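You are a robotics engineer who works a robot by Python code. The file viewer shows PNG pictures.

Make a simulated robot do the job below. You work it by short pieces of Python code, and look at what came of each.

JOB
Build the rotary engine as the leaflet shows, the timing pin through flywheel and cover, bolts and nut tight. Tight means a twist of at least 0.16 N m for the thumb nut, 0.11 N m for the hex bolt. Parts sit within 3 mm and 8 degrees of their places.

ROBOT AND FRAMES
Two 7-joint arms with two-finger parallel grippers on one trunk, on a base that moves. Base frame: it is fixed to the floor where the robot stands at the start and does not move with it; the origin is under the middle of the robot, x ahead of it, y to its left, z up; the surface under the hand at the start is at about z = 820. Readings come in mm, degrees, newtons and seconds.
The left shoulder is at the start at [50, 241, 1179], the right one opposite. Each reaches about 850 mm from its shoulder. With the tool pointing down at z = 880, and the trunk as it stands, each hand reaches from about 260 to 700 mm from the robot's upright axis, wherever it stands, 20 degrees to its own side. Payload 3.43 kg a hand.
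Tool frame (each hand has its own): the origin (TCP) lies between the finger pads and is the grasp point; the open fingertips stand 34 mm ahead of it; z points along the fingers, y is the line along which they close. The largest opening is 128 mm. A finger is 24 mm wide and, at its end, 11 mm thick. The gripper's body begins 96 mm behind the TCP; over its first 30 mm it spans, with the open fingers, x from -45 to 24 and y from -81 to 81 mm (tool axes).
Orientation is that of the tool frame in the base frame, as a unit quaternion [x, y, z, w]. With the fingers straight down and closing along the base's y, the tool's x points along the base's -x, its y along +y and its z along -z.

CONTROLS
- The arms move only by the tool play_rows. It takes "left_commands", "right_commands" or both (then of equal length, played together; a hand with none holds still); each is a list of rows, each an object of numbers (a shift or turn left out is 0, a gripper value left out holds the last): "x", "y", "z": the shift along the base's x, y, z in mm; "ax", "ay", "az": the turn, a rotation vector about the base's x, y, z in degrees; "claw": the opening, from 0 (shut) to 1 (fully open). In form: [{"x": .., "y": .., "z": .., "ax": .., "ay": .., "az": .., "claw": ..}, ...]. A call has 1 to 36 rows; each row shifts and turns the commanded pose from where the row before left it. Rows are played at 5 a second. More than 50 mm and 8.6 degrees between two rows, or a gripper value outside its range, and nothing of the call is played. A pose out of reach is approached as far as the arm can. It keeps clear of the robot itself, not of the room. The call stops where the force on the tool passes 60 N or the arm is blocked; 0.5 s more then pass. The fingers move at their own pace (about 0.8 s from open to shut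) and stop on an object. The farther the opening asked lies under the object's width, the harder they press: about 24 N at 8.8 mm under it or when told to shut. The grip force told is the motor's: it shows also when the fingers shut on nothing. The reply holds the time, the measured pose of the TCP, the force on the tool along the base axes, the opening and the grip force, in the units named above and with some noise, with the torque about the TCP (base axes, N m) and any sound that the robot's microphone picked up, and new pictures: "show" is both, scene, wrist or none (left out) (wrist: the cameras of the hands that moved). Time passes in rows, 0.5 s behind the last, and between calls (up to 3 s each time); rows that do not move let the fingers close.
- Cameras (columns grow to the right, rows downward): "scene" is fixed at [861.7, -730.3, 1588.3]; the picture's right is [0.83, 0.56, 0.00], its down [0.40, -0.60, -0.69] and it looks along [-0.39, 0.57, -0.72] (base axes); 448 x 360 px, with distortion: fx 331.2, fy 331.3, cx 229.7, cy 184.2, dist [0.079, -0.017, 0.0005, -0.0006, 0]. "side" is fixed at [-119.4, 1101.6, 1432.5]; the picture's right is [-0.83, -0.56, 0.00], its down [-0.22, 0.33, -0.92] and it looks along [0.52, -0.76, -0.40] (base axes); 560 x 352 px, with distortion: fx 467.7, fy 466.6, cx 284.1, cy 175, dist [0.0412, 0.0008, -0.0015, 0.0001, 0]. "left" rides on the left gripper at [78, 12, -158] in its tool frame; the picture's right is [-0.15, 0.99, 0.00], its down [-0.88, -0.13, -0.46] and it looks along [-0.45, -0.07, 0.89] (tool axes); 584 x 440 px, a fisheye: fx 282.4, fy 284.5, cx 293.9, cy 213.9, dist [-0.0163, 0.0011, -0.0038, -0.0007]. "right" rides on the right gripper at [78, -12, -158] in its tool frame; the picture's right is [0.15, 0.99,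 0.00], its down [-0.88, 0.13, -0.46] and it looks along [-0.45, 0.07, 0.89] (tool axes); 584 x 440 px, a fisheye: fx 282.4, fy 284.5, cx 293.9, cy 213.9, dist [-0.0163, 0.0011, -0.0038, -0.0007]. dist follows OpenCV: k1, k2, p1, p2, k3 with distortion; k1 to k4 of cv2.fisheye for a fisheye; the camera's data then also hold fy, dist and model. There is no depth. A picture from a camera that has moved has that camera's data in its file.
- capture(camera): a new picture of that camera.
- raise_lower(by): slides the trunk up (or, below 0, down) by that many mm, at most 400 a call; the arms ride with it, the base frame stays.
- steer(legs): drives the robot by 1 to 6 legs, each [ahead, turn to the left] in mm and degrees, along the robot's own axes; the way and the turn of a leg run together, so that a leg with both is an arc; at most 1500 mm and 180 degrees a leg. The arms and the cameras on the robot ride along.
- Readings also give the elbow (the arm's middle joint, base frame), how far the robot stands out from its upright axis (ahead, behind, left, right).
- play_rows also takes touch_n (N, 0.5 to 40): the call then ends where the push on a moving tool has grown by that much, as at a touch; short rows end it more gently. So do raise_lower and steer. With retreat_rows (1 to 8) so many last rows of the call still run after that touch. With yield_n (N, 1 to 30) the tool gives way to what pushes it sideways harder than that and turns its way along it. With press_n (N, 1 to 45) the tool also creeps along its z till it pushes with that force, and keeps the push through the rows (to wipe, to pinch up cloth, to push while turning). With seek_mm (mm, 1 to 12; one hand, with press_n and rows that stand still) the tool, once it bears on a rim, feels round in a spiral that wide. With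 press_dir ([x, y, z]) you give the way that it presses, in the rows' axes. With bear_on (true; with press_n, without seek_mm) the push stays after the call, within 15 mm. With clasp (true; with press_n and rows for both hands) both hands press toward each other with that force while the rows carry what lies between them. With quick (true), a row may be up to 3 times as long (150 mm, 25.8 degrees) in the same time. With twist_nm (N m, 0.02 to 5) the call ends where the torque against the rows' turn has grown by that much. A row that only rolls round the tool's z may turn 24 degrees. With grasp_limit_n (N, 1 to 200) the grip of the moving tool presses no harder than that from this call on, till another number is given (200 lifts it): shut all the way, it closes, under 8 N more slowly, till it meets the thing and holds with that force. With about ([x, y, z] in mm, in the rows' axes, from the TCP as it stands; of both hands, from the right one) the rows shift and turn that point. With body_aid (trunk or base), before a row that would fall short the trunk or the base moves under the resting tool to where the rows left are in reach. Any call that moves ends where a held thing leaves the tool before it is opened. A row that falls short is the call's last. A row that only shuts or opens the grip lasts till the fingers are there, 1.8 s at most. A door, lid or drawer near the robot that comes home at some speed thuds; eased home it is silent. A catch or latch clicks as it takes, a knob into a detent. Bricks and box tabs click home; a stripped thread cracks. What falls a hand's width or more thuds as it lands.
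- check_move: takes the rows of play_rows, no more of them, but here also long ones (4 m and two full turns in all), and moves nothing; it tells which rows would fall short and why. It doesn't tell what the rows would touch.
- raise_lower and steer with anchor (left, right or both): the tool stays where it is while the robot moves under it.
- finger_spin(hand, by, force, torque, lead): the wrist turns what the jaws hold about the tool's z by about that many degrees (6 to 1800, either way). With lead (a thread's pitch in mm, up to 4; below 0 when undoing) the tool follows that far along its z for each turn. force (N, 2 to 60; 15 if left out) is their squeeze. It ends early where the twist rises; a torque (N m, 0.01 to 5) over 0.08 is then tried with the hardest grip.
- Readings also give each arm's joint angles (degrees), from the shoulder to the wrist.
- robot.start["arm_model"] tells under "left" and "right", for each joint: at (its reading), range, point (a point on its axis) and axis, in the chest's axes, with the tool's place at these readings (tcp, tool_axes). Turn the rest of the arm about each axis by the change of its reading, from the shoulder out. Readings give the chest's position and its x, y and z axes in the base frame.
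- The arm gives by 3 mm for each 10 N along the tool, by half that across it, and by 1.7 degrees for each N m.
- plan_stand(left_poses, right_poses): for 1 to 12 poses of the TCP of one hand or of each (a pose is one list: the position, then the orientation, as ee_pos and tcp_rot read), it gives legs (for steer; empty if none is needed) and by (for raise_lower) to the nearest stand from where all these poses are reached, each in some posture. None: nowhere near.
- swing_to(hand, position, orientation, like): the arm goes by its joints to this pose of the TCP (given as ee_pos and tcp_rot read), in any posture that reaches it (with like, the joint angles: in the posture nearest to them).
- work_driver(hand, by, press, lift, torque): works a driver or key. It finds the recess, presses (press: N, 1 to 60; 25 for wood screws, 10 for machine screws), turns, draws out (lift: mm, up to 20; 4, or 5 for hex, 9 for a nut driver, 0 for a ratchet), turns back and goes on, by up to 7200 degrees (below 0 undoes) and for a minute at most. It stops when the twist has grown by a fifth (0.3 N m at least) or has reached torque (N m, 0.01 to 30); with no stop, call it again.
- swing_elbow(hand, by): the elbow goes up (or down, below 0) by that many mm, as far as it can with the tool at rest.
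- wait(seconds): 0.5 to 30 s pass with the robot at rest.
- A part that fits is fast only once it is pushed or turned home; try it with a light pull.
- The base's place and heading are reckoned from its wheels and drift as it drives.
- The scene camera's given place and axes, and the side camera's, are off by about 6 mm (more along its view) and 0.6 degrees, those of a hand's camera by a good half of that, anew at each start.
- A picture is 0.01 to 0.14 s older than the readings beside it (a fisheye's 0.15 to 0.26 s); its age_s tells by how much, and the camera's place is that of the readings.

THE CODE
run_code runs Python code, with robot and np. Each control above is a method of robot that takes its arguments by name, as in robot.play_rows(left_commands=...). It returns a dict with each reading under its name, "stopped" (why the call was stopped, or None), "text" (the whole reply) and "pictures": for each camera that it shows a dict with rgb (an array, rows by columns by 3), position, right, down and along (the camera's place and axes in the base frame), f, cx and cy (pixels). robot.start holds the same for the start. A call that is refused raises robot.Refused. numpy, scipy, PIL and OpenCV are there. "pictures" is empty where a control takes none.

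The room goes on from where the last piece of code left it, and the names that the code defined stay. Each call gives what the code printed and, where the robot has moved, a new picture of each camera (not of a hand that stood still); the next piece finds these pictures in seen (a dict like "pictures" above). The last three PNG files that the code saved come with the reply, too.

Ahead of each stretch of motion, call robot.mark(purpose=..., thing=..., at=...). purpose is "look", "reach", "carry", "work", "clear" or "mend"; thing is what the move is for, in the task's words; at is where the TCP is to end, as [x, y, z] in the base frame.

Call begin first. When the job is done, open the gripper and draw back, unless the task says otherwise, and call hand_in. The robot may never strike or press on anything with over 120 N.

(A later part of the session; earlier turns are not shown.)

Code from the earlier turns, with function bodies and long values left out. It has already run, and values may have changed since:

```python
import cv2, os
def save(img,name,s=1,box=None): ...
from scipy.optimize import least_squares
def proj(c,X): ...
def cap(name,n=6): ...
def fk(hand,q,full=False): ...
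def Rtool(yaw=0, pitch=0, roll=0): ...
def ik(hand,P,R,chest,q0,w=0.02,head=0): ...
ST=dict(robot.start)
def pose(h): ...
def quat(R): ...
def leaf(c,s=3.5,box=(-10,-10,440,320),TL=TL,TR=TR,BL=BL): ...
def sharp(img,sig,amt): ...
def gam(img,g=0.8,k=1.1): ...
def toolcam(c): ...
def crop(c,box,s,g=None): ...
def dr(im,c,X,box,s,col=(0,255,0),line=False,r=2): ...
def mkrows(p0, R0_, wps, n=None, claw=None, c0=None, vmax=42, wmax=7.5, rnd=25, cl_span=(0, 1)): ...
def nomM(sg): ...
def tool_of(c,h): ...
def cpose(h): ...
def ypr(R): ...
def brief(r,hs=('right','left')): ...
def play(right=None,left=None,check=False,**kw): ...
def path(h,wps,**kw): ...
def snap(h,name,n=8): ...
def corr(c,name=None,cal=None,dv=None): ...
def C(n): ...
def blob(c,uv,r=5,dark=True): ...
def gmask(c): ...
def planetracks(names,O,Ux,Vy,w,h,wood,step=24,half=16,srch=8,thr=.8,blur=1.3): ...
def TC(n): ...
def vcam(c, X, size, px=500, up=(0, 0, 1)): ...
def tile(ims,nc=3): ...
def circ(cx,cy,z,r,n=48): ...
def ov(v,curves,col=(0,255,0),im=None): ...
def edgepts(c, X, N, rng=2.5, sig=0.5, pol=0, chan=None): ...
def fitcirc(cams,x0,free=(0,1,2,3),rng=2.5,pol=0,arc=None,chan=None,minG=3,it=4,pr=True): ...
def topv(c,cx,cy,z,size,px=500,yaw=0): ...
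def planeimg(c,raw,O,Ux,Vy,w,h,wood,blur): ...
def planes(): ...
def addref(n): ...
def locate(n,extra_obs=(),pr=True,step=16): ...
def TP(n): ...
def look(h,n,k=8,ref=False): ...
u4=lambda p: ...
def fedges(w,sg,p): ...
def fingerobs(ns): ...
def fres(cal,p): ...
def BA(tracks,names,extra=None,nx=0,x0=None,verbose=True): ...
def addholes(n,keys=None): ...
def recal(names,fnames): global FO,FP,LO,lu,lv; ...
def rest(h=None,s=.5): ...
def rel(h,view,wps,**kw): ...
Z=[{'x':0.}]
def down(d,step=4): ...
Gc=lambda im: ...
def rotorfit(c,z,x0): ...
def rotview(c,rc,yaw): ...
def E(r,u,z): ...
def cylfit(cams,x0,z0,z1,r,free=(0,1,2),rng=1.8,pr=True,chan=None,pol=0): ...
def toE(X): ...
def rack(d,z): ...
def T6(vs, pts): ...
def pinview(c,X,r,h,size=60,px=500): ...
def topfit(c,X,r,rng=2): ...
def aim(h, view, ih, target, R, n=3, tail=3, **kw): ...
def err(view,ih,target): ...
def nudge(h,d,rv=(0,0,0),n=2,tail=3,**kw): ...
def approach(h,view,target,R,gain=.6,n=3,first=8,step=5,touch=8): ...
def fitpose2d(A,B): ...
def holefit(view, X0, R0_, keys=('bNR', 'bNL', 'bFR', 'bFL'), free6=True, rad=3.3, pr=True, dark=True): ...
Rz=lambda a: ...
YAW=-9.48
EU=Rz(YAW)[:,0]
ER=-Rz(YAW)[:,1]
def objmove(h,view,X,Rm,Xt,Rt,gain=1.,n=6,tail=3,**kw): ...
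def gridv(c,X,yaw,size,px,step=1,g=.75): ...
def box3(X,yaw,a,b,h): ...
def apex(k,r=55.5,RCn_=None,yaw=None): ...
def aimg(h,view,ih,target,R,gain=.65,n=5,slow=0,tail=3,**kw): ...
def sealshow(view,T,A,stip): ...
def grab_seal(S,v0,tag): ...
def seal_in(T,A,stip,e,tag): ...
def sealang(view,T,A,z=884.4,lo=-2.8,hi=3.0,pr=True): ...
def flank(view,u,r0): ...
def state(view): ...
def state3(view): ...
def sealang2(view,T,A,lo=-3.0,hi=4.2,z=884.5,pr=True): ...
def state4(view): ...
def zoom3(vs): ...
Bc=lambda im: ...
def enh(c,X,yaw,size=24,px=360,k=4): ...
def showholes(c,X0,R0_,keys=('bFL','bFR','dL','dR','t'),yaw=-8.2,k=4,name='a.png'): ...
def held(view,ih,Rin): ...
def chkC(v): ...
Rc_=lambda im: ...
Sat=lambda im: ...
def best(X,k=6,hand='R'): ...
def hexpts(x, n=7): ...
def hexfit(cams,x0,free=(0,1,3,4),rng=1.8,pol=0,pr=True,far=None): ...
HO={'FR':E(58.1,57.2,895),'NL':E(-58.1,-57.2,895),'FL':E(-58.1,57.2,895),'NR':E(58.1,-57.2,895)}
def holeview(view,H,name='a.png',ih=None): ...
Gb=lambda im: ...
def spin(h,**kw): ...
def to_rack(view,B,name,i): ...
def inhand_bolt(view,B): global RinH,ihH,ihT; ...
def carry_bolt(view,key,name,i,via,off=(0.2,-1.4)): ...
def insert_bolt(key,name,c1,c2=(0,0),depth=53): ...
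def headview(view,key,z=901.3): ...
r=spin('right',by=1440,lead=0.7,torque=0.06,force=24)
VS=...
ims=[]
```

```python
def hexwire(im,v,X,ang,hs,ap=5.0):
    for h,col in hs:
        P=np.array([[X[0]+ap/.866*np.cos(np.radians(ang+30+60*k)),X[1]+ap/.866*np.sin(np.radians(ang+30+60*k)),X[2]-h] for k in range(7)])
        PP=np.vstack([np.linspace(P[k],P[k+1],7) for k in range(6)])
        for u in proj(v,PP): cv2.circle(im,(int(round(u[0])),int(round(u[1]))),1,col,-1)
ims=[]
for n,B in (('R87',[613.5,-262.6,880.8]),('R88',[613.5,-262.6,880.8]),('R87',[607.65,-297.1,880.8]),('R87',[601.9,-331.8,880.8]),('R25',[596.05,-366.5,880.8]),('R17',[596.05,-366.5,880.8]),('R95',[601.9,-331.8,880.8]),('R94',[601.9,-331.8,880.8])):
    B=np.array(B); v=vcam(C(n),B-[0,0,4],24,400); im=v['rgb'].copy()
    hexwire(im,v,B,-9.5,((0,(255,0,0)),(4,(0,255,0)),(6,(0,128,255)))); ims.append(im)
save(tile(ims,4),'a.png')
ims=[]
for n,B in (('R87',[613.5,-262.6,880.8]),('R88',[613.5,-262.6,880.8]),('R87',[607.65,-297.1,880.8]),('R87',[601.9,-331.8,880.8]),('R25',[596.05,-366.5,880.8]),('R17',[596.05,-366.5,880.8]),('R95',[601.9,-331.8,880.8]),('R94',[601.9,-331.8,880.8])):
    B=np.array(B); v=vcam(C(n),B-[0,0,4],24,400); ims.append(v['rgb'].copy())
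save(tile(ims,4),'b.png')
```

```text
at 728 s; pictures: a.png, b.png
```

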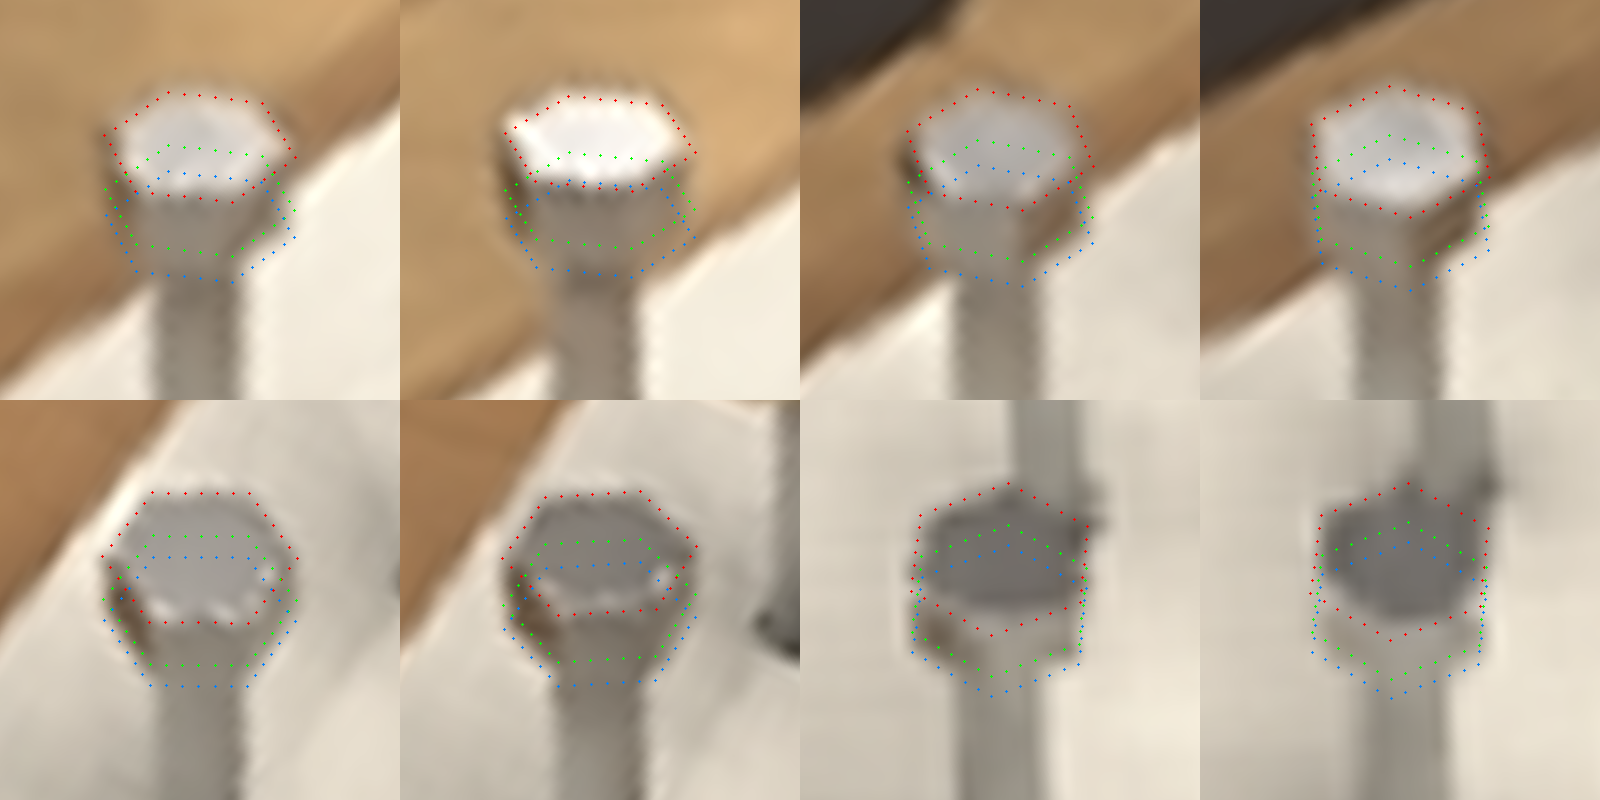

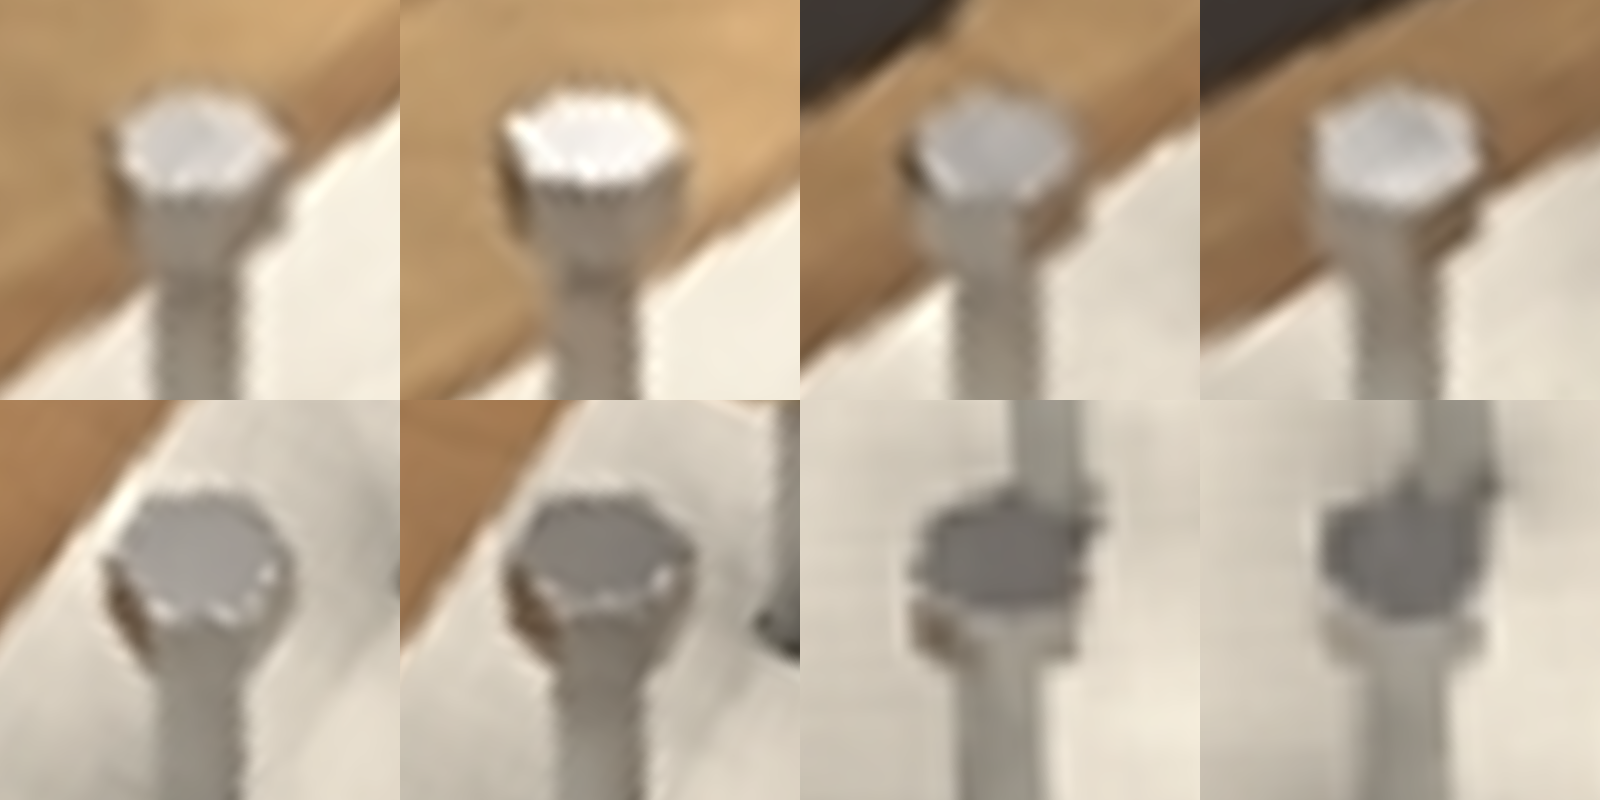

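```python
r=spin('right',by=360,lead=0.3,torque=0.13,force=24); print(r['stopped'])
look('right','R133'); headview('R133','NR')
```

```text
t: 754.2
right_ee_pos: [467.6, 57.4, 930.3]
right_tcp_rot: [0.943, 0.333, -0.005, -0.006]
right_wrist_force: [0.3, 1.0, 0.5]
right_mean force: [-0.05, 0.23, -0.01]
right_wrist_torque: [0.01, 0.01, -0.01]
right_grip_width: 15.9
right_grasp_force: 0.0
right_joint angles: [79.4, 17.8, -82.5, 119.0, -96.3, 97.9, 72.4]
right_elbow: [560.0, -229.1, 1123.1]
stops so far: 2, the hardest at 83 N
fingers rolled: 360.0
strokes: 3
None
R133 pts 62 med 0.23 dv [ 0.52  0.27 -1.06 -0.01 -0.05  0.01] TCP [467.84  58.27 930.29] ypr [-140.98    0.36   -0.81]
at 754 s; pictures: scene, side, a.png
```

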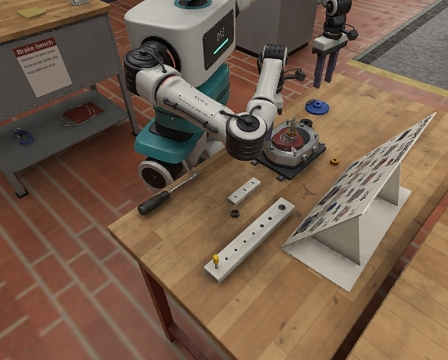

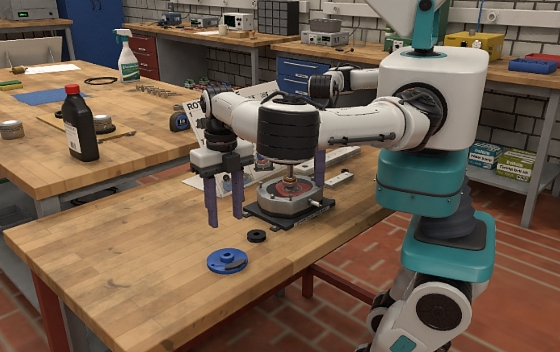

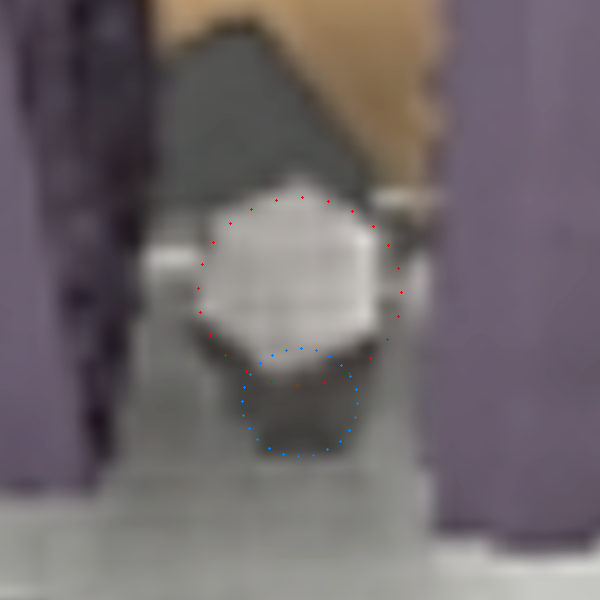

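```python
r=spin('right',by=440,lead=0.05,torque=0.13,force=24); print(r['stopped'])
look('right','R134'); headview('R134','NR')
for n in ('R132','R133','R134'):
    print(n,'tool closing dir',(ypr(TP(n)[1])[0]+90)%60); x=hexfit([C(n)],[HO['NR'][0],HO['NR'][1]-.4,902,4.7,ypr(TP(n)[1])[0]+90],free=(0,1,3,4),pol=-1); print(x[4]%60)
```

```text
t: 775.1
right_ee_pos: [467.3, 57.3, 930.5]
right_tcp_rot: [-0.022, 1.0, 0.005, -0.009]
right_wrist_force: [-0.8, -0.1, -0.6]
right_mean force: [-0.11, 0.2, -0.02]
right_wrist_torque: [-0.01, -0.01, -0.01]
right_grip_width: 16.0
right_grasp_force: 0.1
right_joint angles: [83.0, 18.4, -85.8, 119.1, -94.1, 94.0, -71.1]
right_elbow: [564.3, -230.0, 1143.5]
stops so far: 2, the hardest at 83 N
fingers rolled: 87.0
strokes: 3
stopped: the twist at the wrist rose to the torque asked for
the twist at the wrist rose to the torque asked for
R134 pts 142 med 0.2 dv [-0.17  0.08 -1.46  0.03  0.08 -0.04] TCP [467.61  58.7  930.31] ypr [ 2.72 -0.98  0.75]
R132 tool closing dir 9.143636680140673
hex [467.09  58.48 902.     4.7  -53.45] n 41 med 0.13
6.546056576662437
R133 tool closing dir 9.018726566205572
hex [467.4   58.7  902.     4.73 -50.89] n 40 med 0.15
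9.112158038478938
R134 tool closing dir 32.71997347426857
hex [466.93  58.86 902.     4.63  91.04] n 42 med 0.12
31.03854108870216
at 775 s; pictures: scene, right, side, a.png
```

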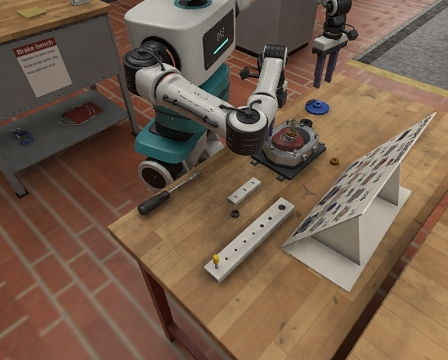

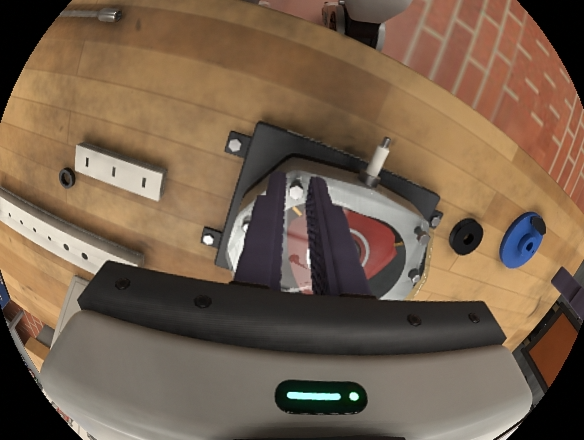

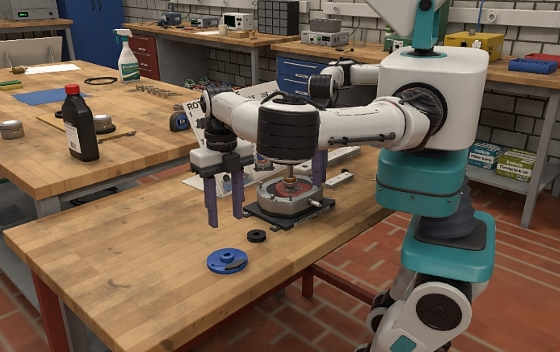

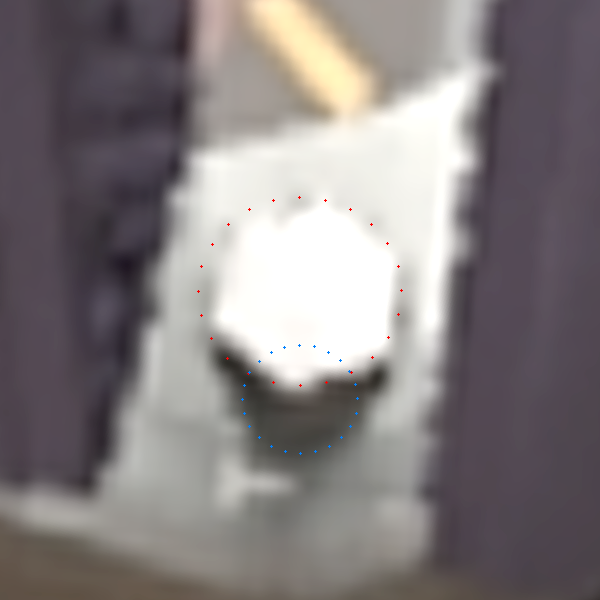

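```python
D0=np.array([318,-255,0.]); 
def Dp(r,u,z): return D0+ER*r+EU*u+[0,0,z]
for X in (Dp(-100,0,827),Dp(0,0,832),Dp(100,0,836)): print(best(X,8))
vs=('R0','R97','R113','R120','R126','R134')
ims=[]
for n in vs:
    im=gam(topv(C(n),318,-255,833,300,1500,YAW)[590:910]).copy()
    for k in range(-14,15): cv2.line(im,(750+50*k,310),(750+50*k,320),(0,255,0),1)
    for k in range(-2,3): cv2.line(im,(0,160+50*k),(12,160+50*k),(0,255,0),1)
    cv2.putText(im,n+str(C(n)['position'].round()),(20,20),0,.6,(255,255,0),1)
    ims.append(im)
save(np.vstack(ims[:3]),'a.png'); save(np.vstack(ims[3:]),'b.png')
```

```text
[(332, 'R27', 39), (363, 'R80', 47), (368, 'R95', 50), (368, 'R96', 50), (378, 'R113', 47), (381, 'R94', 47), (389, 'R15', 56), (397, 'R97', 45)]
[(363, 'R128', 50), (364, 'R127', 50), (367, 'R122', 51), (368, 'R121', 51), (371, 'R114', 52), (372, 'R115', 51), (375, 'R126', 48), (377, 'R120', 49)]
[(377, 'R128', 53), (379, 'R127', 53), (389, 'R126', 51), (391, 'R121', 54), (391, 'R122', 54), (398, 'R0', 2), (400, 'R120', 52), (404, 'R114', 56)]
at 775 s; pictures: a.png, b.png
```

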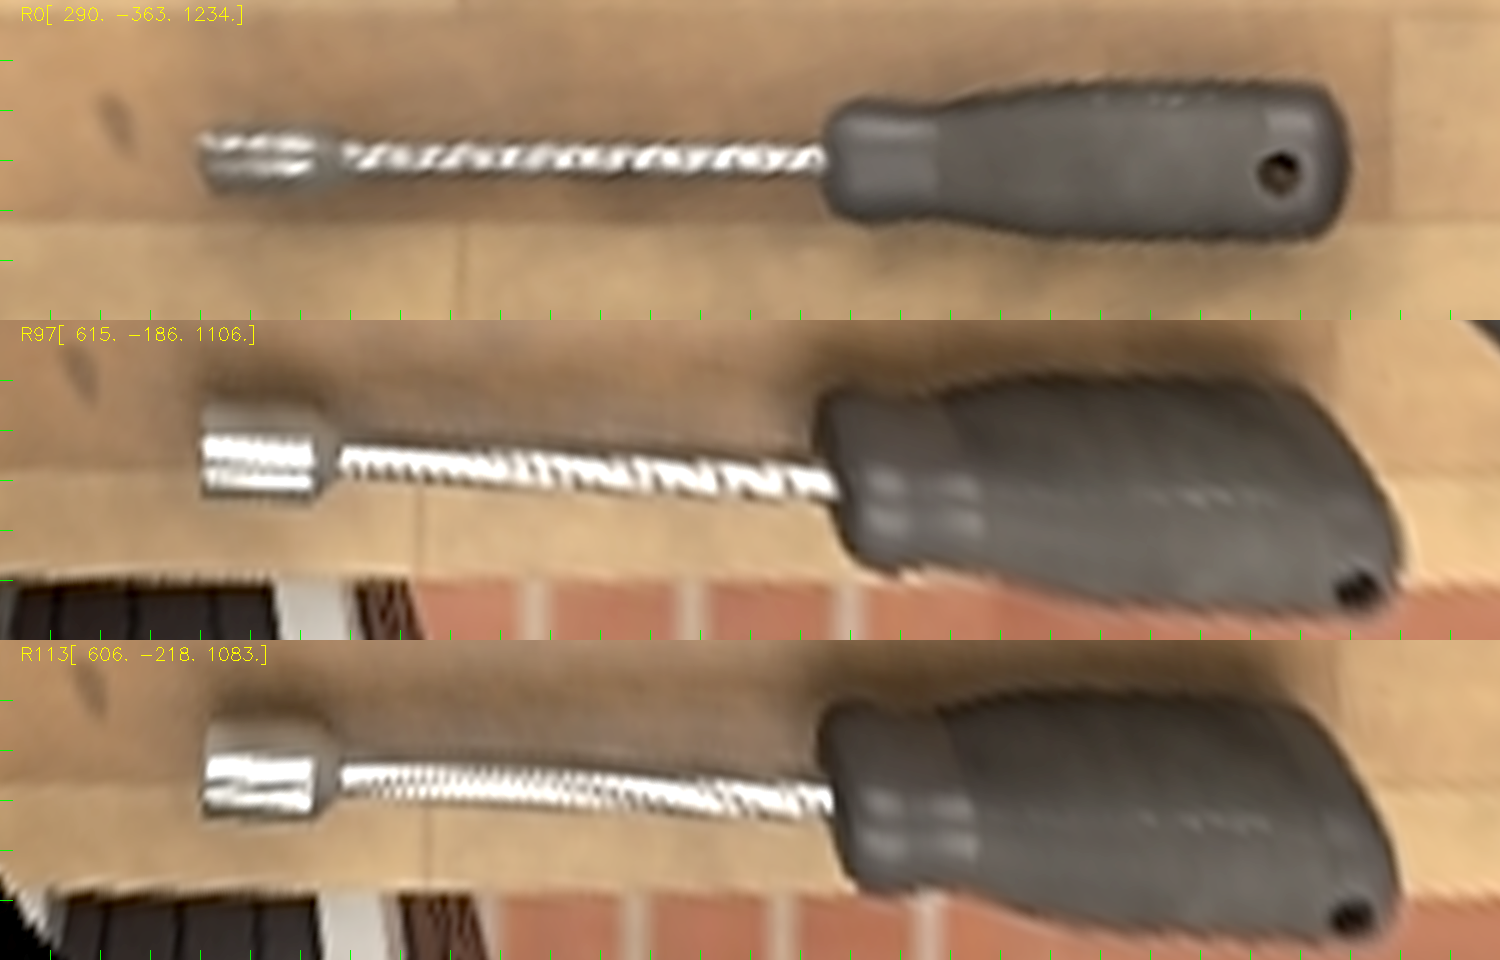

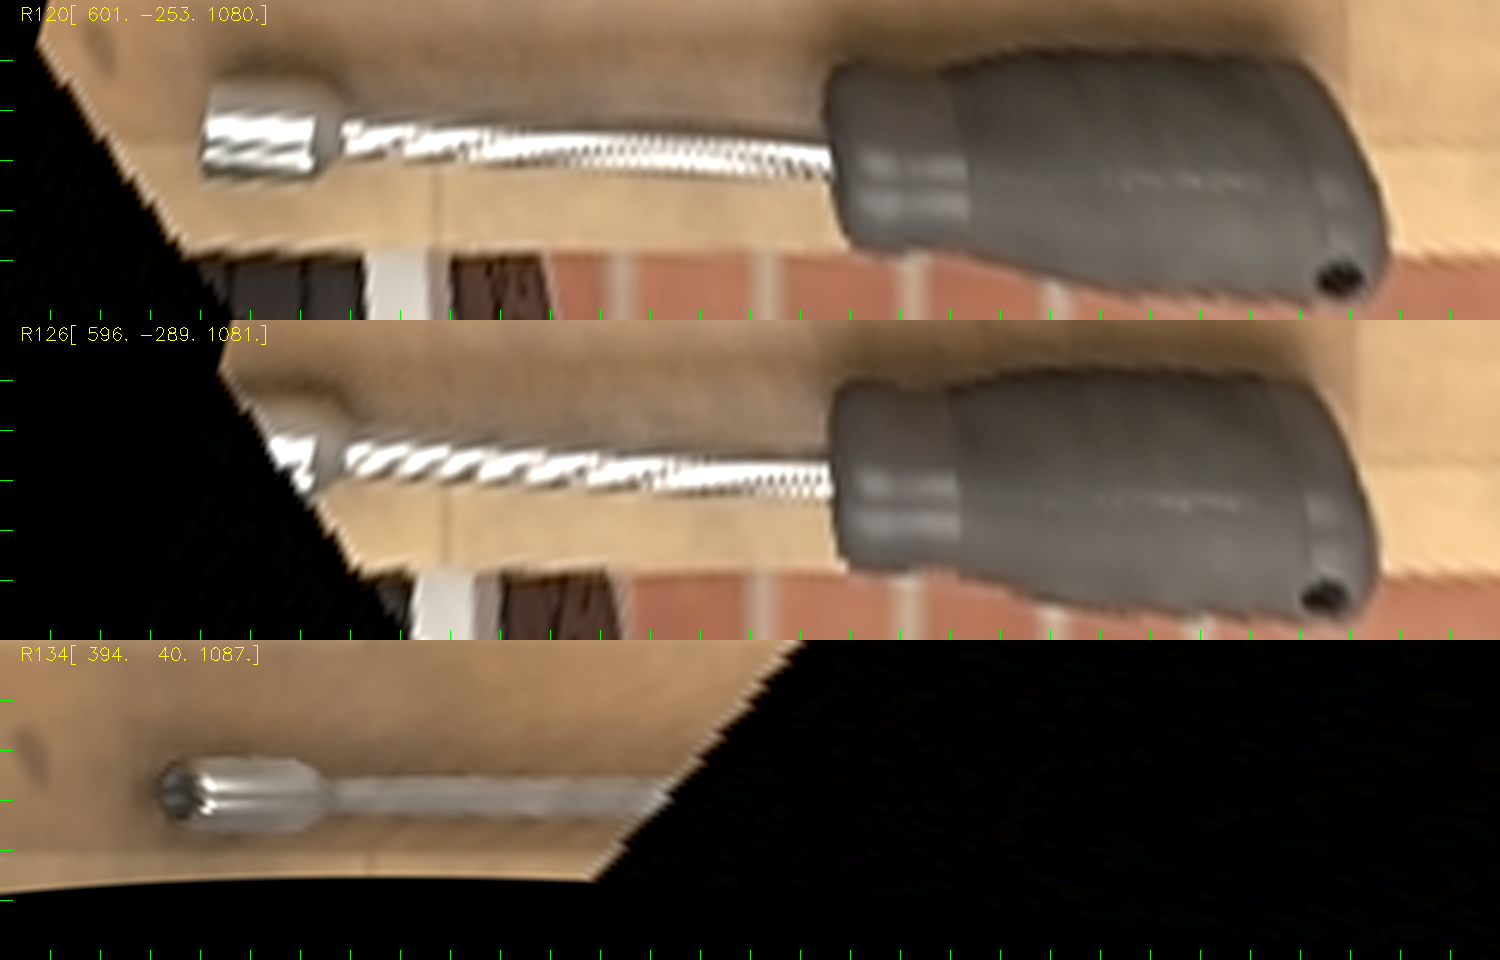

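```python
def sil(c,A,Bq,rad,n=14):
    P=np.linspace(A,Bq,n); a=(Bq-A)/np.linalg.norm(Bq-A); w=P-c['position']; w-=np.outer(w@a,a); d=np.linalg.norm(w,axis=1)[:,None]; w/=d; t=np.cross(a,w); s=rad/d
    return [(P+rad*(sg*t*np.sqrt(1-s*s)-w*s),sg*t*np.sqrt(1-s*s)-w*s) for sg in(-1,1)]
def axfit(items,mk,x0,free,rng=2.,pr=True,prior=None):
    # items: (camera,segment key); mk(x)-> dict key:(A,B,rad)
    x=np.array(x0,float); free=list(free)
    for it in range(5):
        ob=[]; m=mk(x)
        for c,k in items:
            for j,(X,N) in enumerate(sil(c,*m[k])):
                u,g,n=edgepts(c,X,N,max(rng*.75**it,1.0)); ok=g>5; ob.append((c,k,j,ok,u[ok],n[ok]))
        def f(p):
            y=x.copy(); y[free]=p; m=mk(y)
            return np.concatenate([((proj(c,sil(c,*m[k])[j][0][ok])-u)*n).sum(1) for c,k,j,ok,u,n in ob if ok.any()])
        s=least_squares(f,x[free],loss='cauchy',f_scale=.25); x[free]=s.x
    if pr: print('axis',x.round(2),'n',len(s.fun),'med',np.median(np.abs(s.fun)).round(2))
    return x
def mkD(x):
    P=lambda r: Dp(r,x[0]+(x[2]-x[0])*(r+100)/200,x[1]+(x[3]-x[1])*(r+100)/200)
    return {'s':(P(-105),P(-90),x[4]),'t':(P(-75),P(8),x[5]),'h':(P(70),P(104),x[6]),'n':(P(22),P(34),x[7])}
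items=[(C(n),'h') for n in('R0','R97','R113','R120','R126','R90','R83')]+[(C(n),'s') for n in('R0','R134','R97','R113','R90')]+[(C(n),'t') for n in('R90','R83')]+[(C(n),'n') for n in('R0','R90','R120')]
xd=axfit(items,mkD,[0,826.5,0,836,7.2,3.5,16,11.5],range(8))
ims=[]
for n in ('R0','R120','R90'):
    c=C(n); v=vcam(c,Dp(5,0,832),270,1350,up=tuple(EU)); im=gam(v['rgb']).copy()
    for k,(A,Bq,rad) in mkD(xd).items():
        for X,N in sil(c,A,Bq,rad):
            for u in proj(v,X): cv2.circle(im,(int(round(u[0])),int(round(u[1]))),1,(0,255,0),-1)
    P=lambda r: Dp(r,xd[0]+(xd[2]-xd[0])*(r+100)/200,xd[1]+(xd[3]-xd[1])*(r+100)/200)
    for r_ in(-110,15,119): u=proj(v,P(r_)); cv2.drawMarker(im,(int(u[0]),int(u[1])),(255,0,0),cv2.MARKER_CROSS,14,1)
    ims.append(im[500:850])
save(np.vstack(ims),'a.png')
ims=[]
for c in (C('R126'),C('R80'),C('R0'),corr(cap('scene',8))):
    X=Dp(190,0,0); im=gam(topv(c,X[0],X[1],819,140,420,YAW)).copy()
    for a in range(-6,7):
        for b in range(-6,7): cv2.circle(im,(210+30*a,210+30*b),1 if a or b else 3,(0,255,0),-1)
    ims.append(im)
save(tile(ims,4),'b.png')
```

```text
axis [ -1.26 825.17  -0.08 835.21   5.81   4.62  16.53  13.04] n 421 med 0.2
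at 775 s; pictures: a.png, b.png
```

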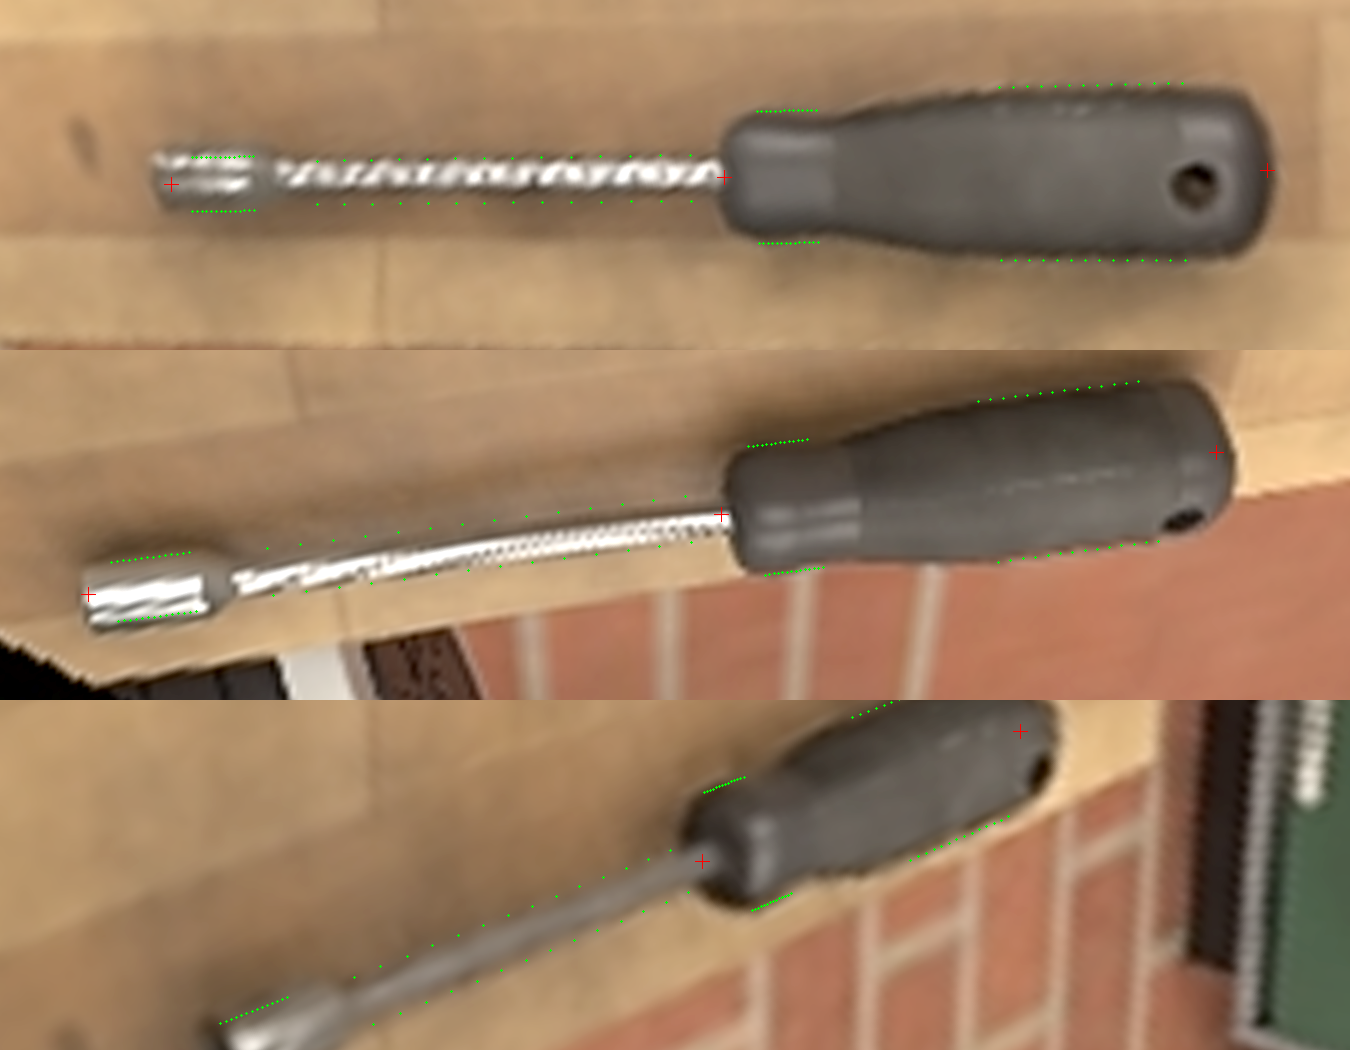

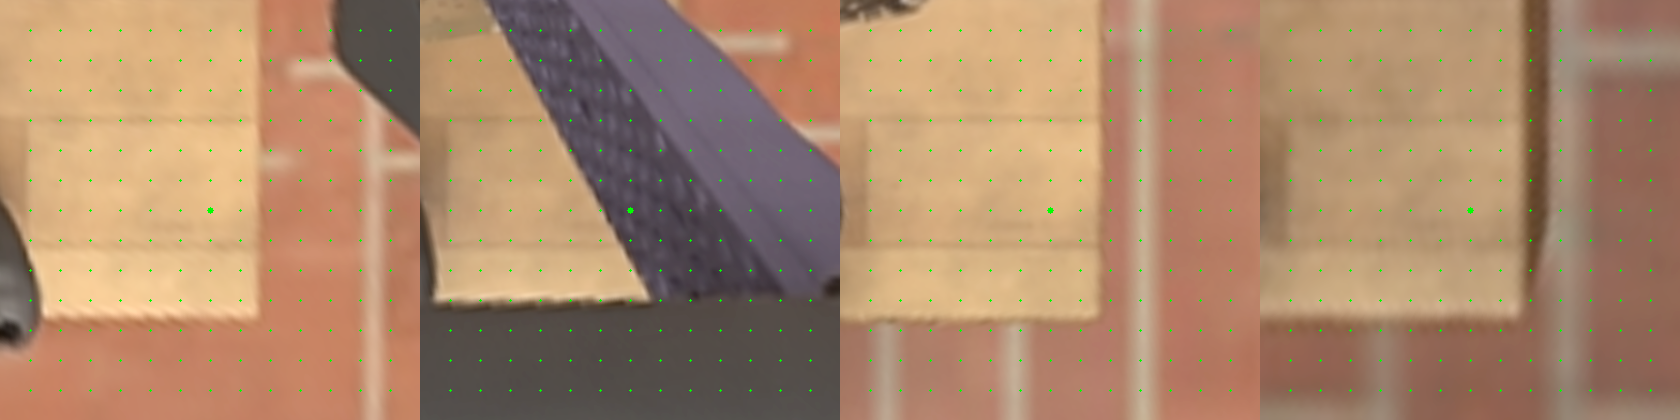

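```python
sd=corr(cap('side',16)); sc=corr(cap('scene',16))
def boxov(c,p,R,size=330,px=660):
    v=vcam(c,p+R@[0,0,-90],size,px); im=gam(v['rgb']).copy()
    def box(x0,x1,y0,y1,z0,z1,col):
        Cn=np.array([[x,y,z] for x in(x0,x1) for y in(y0,y1) for z in(z0,z1)])
        for i in range(8):
            for j in range(i+1,8):
                if (Cn[i]!=Cn[j]).sum()==1:
                    a,b=proj(v,p+Cn[[i,j]]@R.T); cv2.line(im,tuple(np.round(a).astype(int)),tuple(np.round(b).astype(int)),col,1)
    box(-45,24,-81,81,-126,-96,(0,255,0)); return im
save(tile([boxov(sd,*TP('L15')),boxov(sc,*TP('R134')),boxov(sc,*TP('L15')),boxov(sd,*TP('R134'))],2),'a.png')
zd=np.array([*(-ER[:2]),0])*np.cos(np.radians(2.55))+[0,0,-np.sin(np.radians(2.55))]
yd=np.cross(zd,[0,0,1.]); yd/=np.linalg.norm(yd); xd_=np.cross(yd,zd); RD=np.stack([xd_,yd,zd],1); print(RD.round(3))
def DA(r): return Dp(r,0.0+0.3*(100-r)/200,835.2+(r-100)*0.0445)
ch=np.array(ST['chest position']); q=ST['right_joint angles']
for q0 in ([30,100,-20,100,-90,90,0],[0,60,30,100,60,-90,0],[20,90,0,100,-30,90,-90],[60,120,-60,100,-120,60,0],[-30,120,30,100,0,90,90]):
    qq,e=ik('right',DA(112),RD,ch,q0,head=11.2); T,A,pts=fk('right',qq,True); print(qq.round(0),round(e,1),(ch+Rz(11.2)@pts[3]).round(0),(ch+Rz(11.2)@pts[5]).round(0))
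```

```text
[[ 0.007  0.986  0.165]
 [ 0.044 -0.165  0.985]
 [ 0.999  0.    -0.044]]
[  61.  102. -146.   86.    7.   91. -171.] 47.0 [ 259. -520. 1190.] [ 286. -591.  899.]
[ -56.   33.   39.   74.  135. -114.   50.] 0.0 [  91. -425. 1023.] [ 261. -598.  846.]
[ -65.   73.  -16.   71.    4.  101. -171.] 11.5 [ 234. -515. 1119.] [ 266. -601.  833.]
[ 123.  146. -143.   74.  -43.  113. -131.] 0.0 [  92. -429. 1029.] [ 261. -598.  846.]
[ -56.   33.   39.   75.  -45.  114. -130.] 0.0 [  91. -425. 1023.] [ 261. -598.  846.]
at 775 s; pictures: a.png
```

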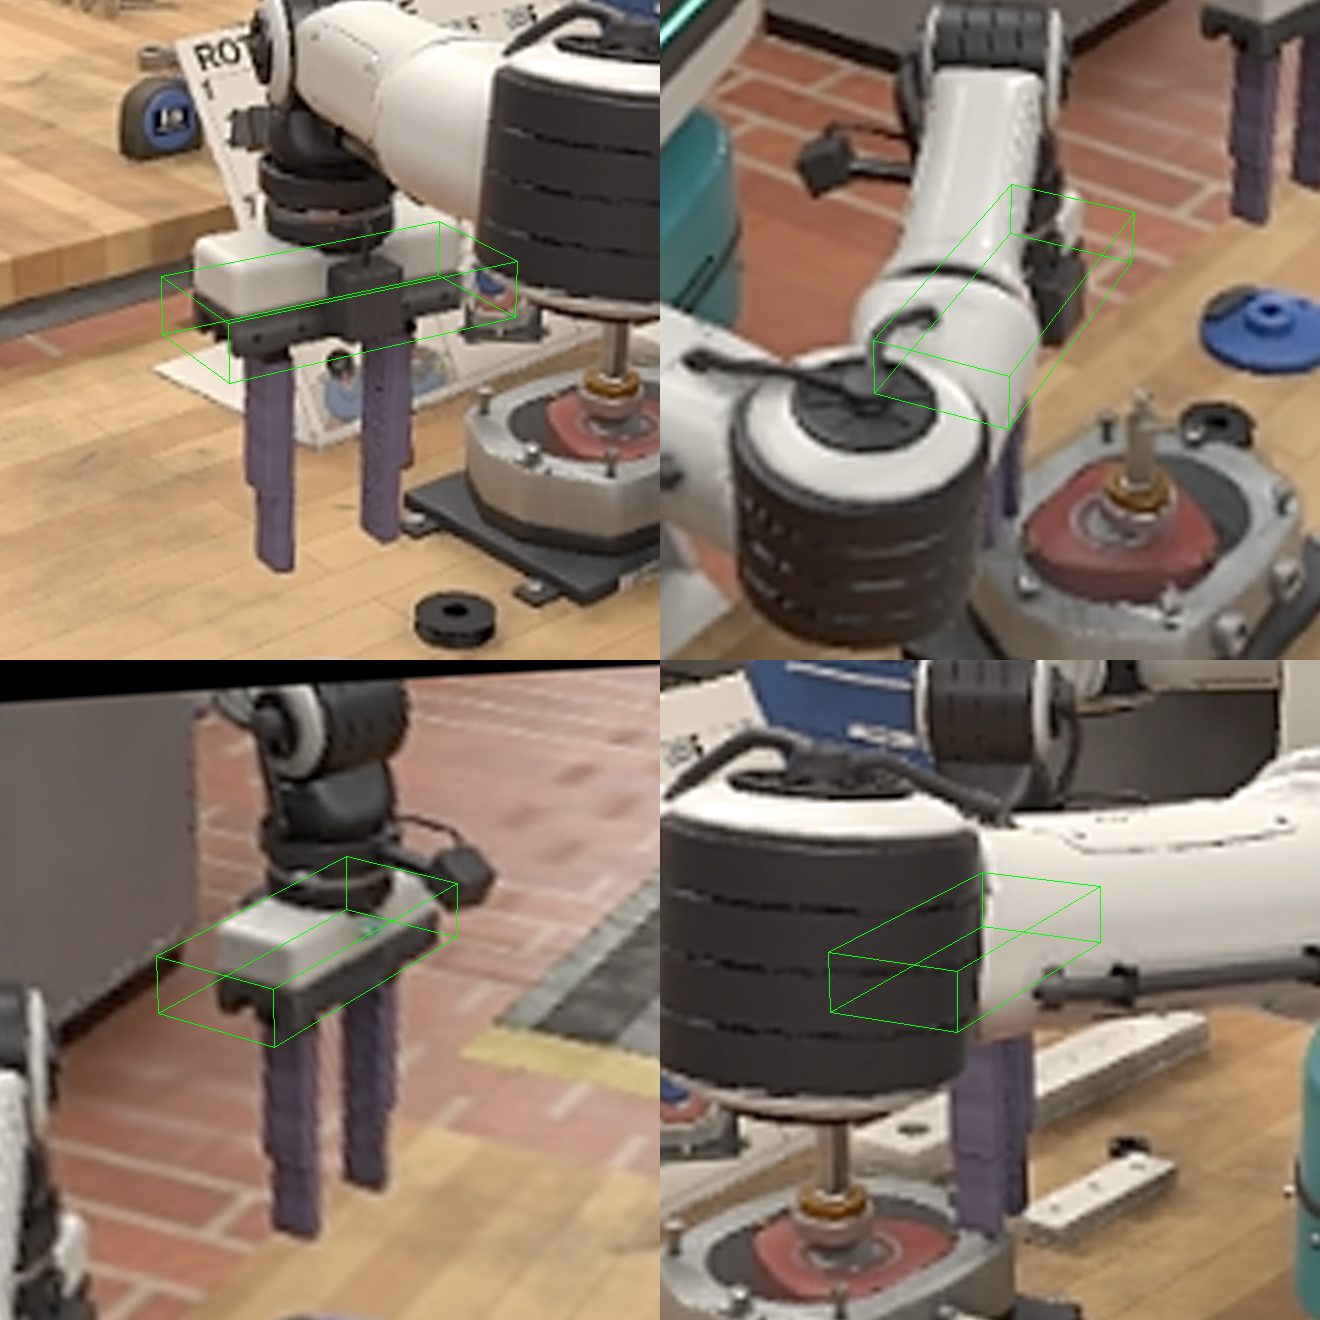

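```python
HX={}
for k,vs in (('FR',('R125','R129','R131','R132','R133')),('NL',('R123','R124','R125','R131','R132','R133')),('FL',('R125','R129','R131','R130')),('NR',('R134',))):
    res=[]
    for a0 in (0,20,40):
        x=hexfit([C(n) for n in vs],[HO[k][0],HO[k][1],901.8,4.7,a0],free=(0,1,2,3,4) if len(vs)>1 else (0,1,3,4),pol=-1,pr=False); res.append(x)
    print(k,[r.round(2).tolist() for r in res]); HX[k]=res
```

```text
FR [[579.97, 39.8, 901.33, 4.74, -25.49], [579.97, 39.83, 901.36, 4.69, 33.66], [579.98, 39.81, 901.34, 4.71, 33.48]]
NL [[486.41, 173.37, 901.7, 4.81, -21.63], [486.36, 173.37, 901.66, 4.76, 33.32], [486.35, 173.37, 901.64, 4.76, 33.57]]
FL [[599.05, 154.28, 902.08, 4.79, -26.37], [599.04, 154.27, 902.12, 4.76, 30.79], [599.04, 154.26, 902.13, 4.77, 30.91]]
NR [[467.02, 58.95, 901.8, 4.65, -25.2], [467.02, 58.88, 901.8, 4.64, 30.26], [467.01, 58.87, 901.8, 4.64, 31.35]]
at 775 s; pictures: none, as the robot has not moved
```

```python
HB={'FR':np.array([579.98,39.81,901.35]),'NL':np.array([486.36,173.37,901.6]),'FL':np.array([599.04,154.27,902.1]),'NR':np.array([467.1,58.8,901.4])}
def hop(view,key,yaw,name,i,via=[]):
    B=HB[key]; robot.mark(purpose='reach',thing='hex bolt %d'%i,at=[float(B[0]),float(B[1]),930.5])
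    p,R=TP(view); Rt=Rtool(yaw)
    rows=rel('right',view,[(p+[0,0,22],None)]+via+[([B[0],B[1],955],Rt),([B[0],B[1],945],Rt)],rnd=10,claw=22,cl_span=(0,.4),vmax=34)+down(5,2.5)
    r=play(right=rows+Z*3,check=True)
    look('right',name); print('err',(TP(name)[0]-B).round(2))
hop('R134','NL',3.4,'R135',2)
```

```text
t=777.6 stopped=None
 right p=[486.8 173.  940.6] ypr=[ 3.13 -0.04 -0.21] F=[-0.2, -0.3, -0.2] T=[0.02, -0.01, 0.02] w=22.0 gf=0.0 q=[ 86  -2 -86  93 -94  94 -77]
 right joints allow a turn about the tool's z of: [250.0, -90.0]
R135 pts 102 med 0.2 dv [-0.63  1.39 -0.16  0.04  0.06 -0.03] TCP [485.97 174.51 940.37] ypr [ 3.1  -0.1  -0.16]
err [-0.39  1.14 38.77]
at 778 s; pictures: scene, right, side
```

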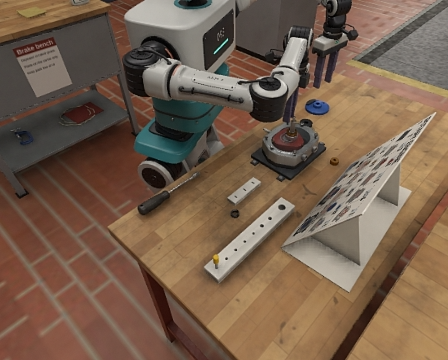

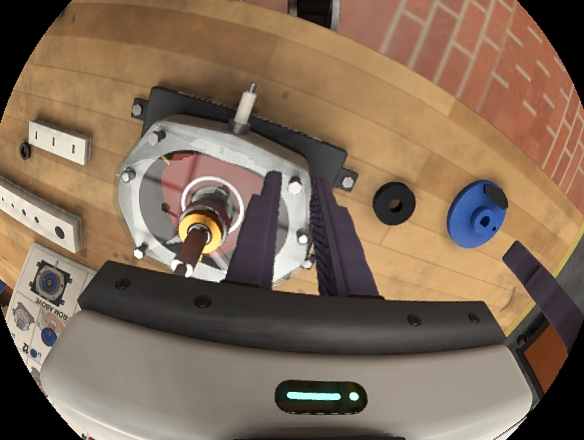

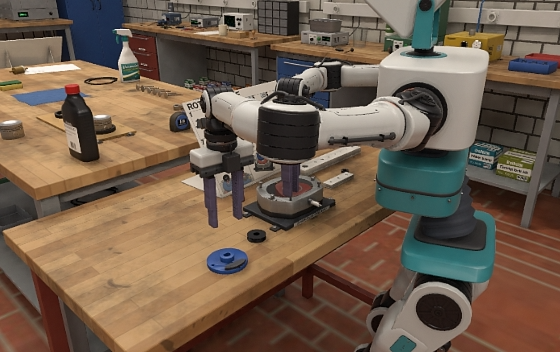

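```python
approach('right','R135',[HB['NL'][0],HB['NL'][1],930.4],Rtool(3.4),gain=.6,first=5,step=2.5,touch=4)
look('right','R136'); print('err',(TP('R136')[0]-HB['NL']).round(2),ST['right_mean force'])
```

```text
t=779.2 stopped=None
 right p=[487.4 172.6 929.8] ypr=[ 3.04 -0.03 -0.24] F=[0.0, -0.4, -0.9] T=[0.02, -0.02, -0.01] w=22.0 gf=0.0 q=[ 85  -2 -87  93 -95  93 -77]
 right joints allow a turn about the tool's z of: [250.0, -90.0]
R136 pts 95 med 0.18 dv [-0.19 -0.46  0.32  0.06  0.04  0.02] TCP [487.13 172.28 930.1 ] ypr [ 3.06 -0.06 -0.17]
err [ 0.77 -1.09 28.5 ] [-0.46, 0.04, -0.07]
at 779 s; pictures: scene, right, side
```

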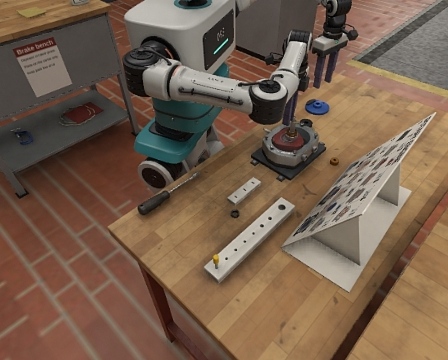

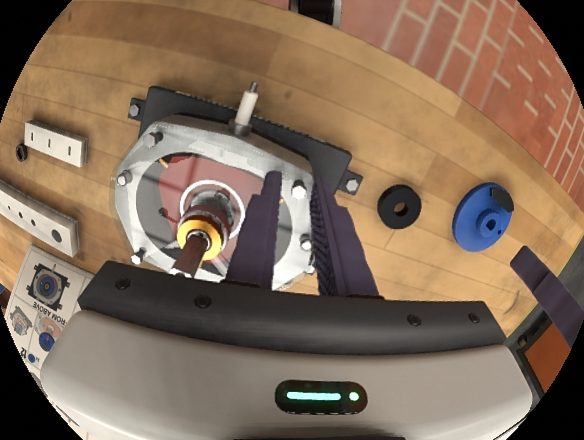

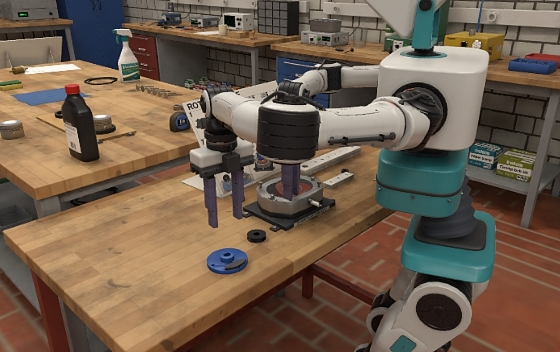

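```python
robot.mark(purpose='work',thing='hex bolt 2',at=[486.4,173.4,930.3])
play(right=[dict(x=-0.35,y=0.45,z=0.2,claw=16/128)]+Z)
r=spin('right',by=240,lead=0.05,torque=0.15,force=24); print(r['stopped'])
look('right','R137'); headview('R137','NL')
def hexang(n,key):
    cd=ypr(TP(n)[1])[0]+90; out=[]
    for a0 in (0,20,40):
        x=hexfit([C(n)],[*HB[key],4.7,cd+a0],free=(0,1,3,4),pol=0,pr=False); out.append((x[:2].round(2).tolist(),round(x[4]%60,1)))
    print('tool',round(cd%60,1),out)
hexang('R136','NL'); hexang('R137','NL')
```

```text
t=780.2 stopped=None
 right p=[486.4 171.6 929.8] ypr=[ 3.55 -0.1  -0.23] F=[-0.4, 0.8, 0.6] T=[0.0, 0.0, 0.05] w=15.8 gf=0.2 q=[ 85  -2 -87  93 -95  93 -77]
 right joints allow a turn about the tool's z of: [250.0, -90.0]
t: 796.5
right_ee_pos: [487.3, 172.8, 929.5]
right_tcp_rot: [0.475, 0.88, 0.003, 0.0]
right_wrist_force: [0.8, 0.8, 0.1]
right_mean force: [-0.14, 0.17, -0.01]
right_wrist_torque: [0.0, 0.01, 0.02]
right_grip_width: 15.7
right_grasp_force: 0.0
right_joint angles: [85.5, -1.9, -87.7, 93.4, -94.4, 92.4, -17.0]
right_elbow: [548.5, -122.5, 1153.7]
stops so far: 2, the hardest at 83 N
fingers rolled: 240.0
strokes: 3
None
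R137 pts 140 med 0.12 dv [-0.94  1.12 -0.39  0.14 -0.04  0.04] TCP [486.33 173.85 929.68] ypr [-56.55  -0.21   0.22]
tool 33.1 [([486.57, 173.92], np.float64(34.7)), ([486.55, 173.95], np.float64(37.0)), ([486.53, 173.79], np.float64(25.5))]
tool 33.4 [([486.45, 173.87], np.float64(31.5)), ([486.43, 173.87], np.float64(31.3)), ([486.47, 173.88], np.float64(31.2))]
at 797 s; pictures: scene, right, side, a.png
```

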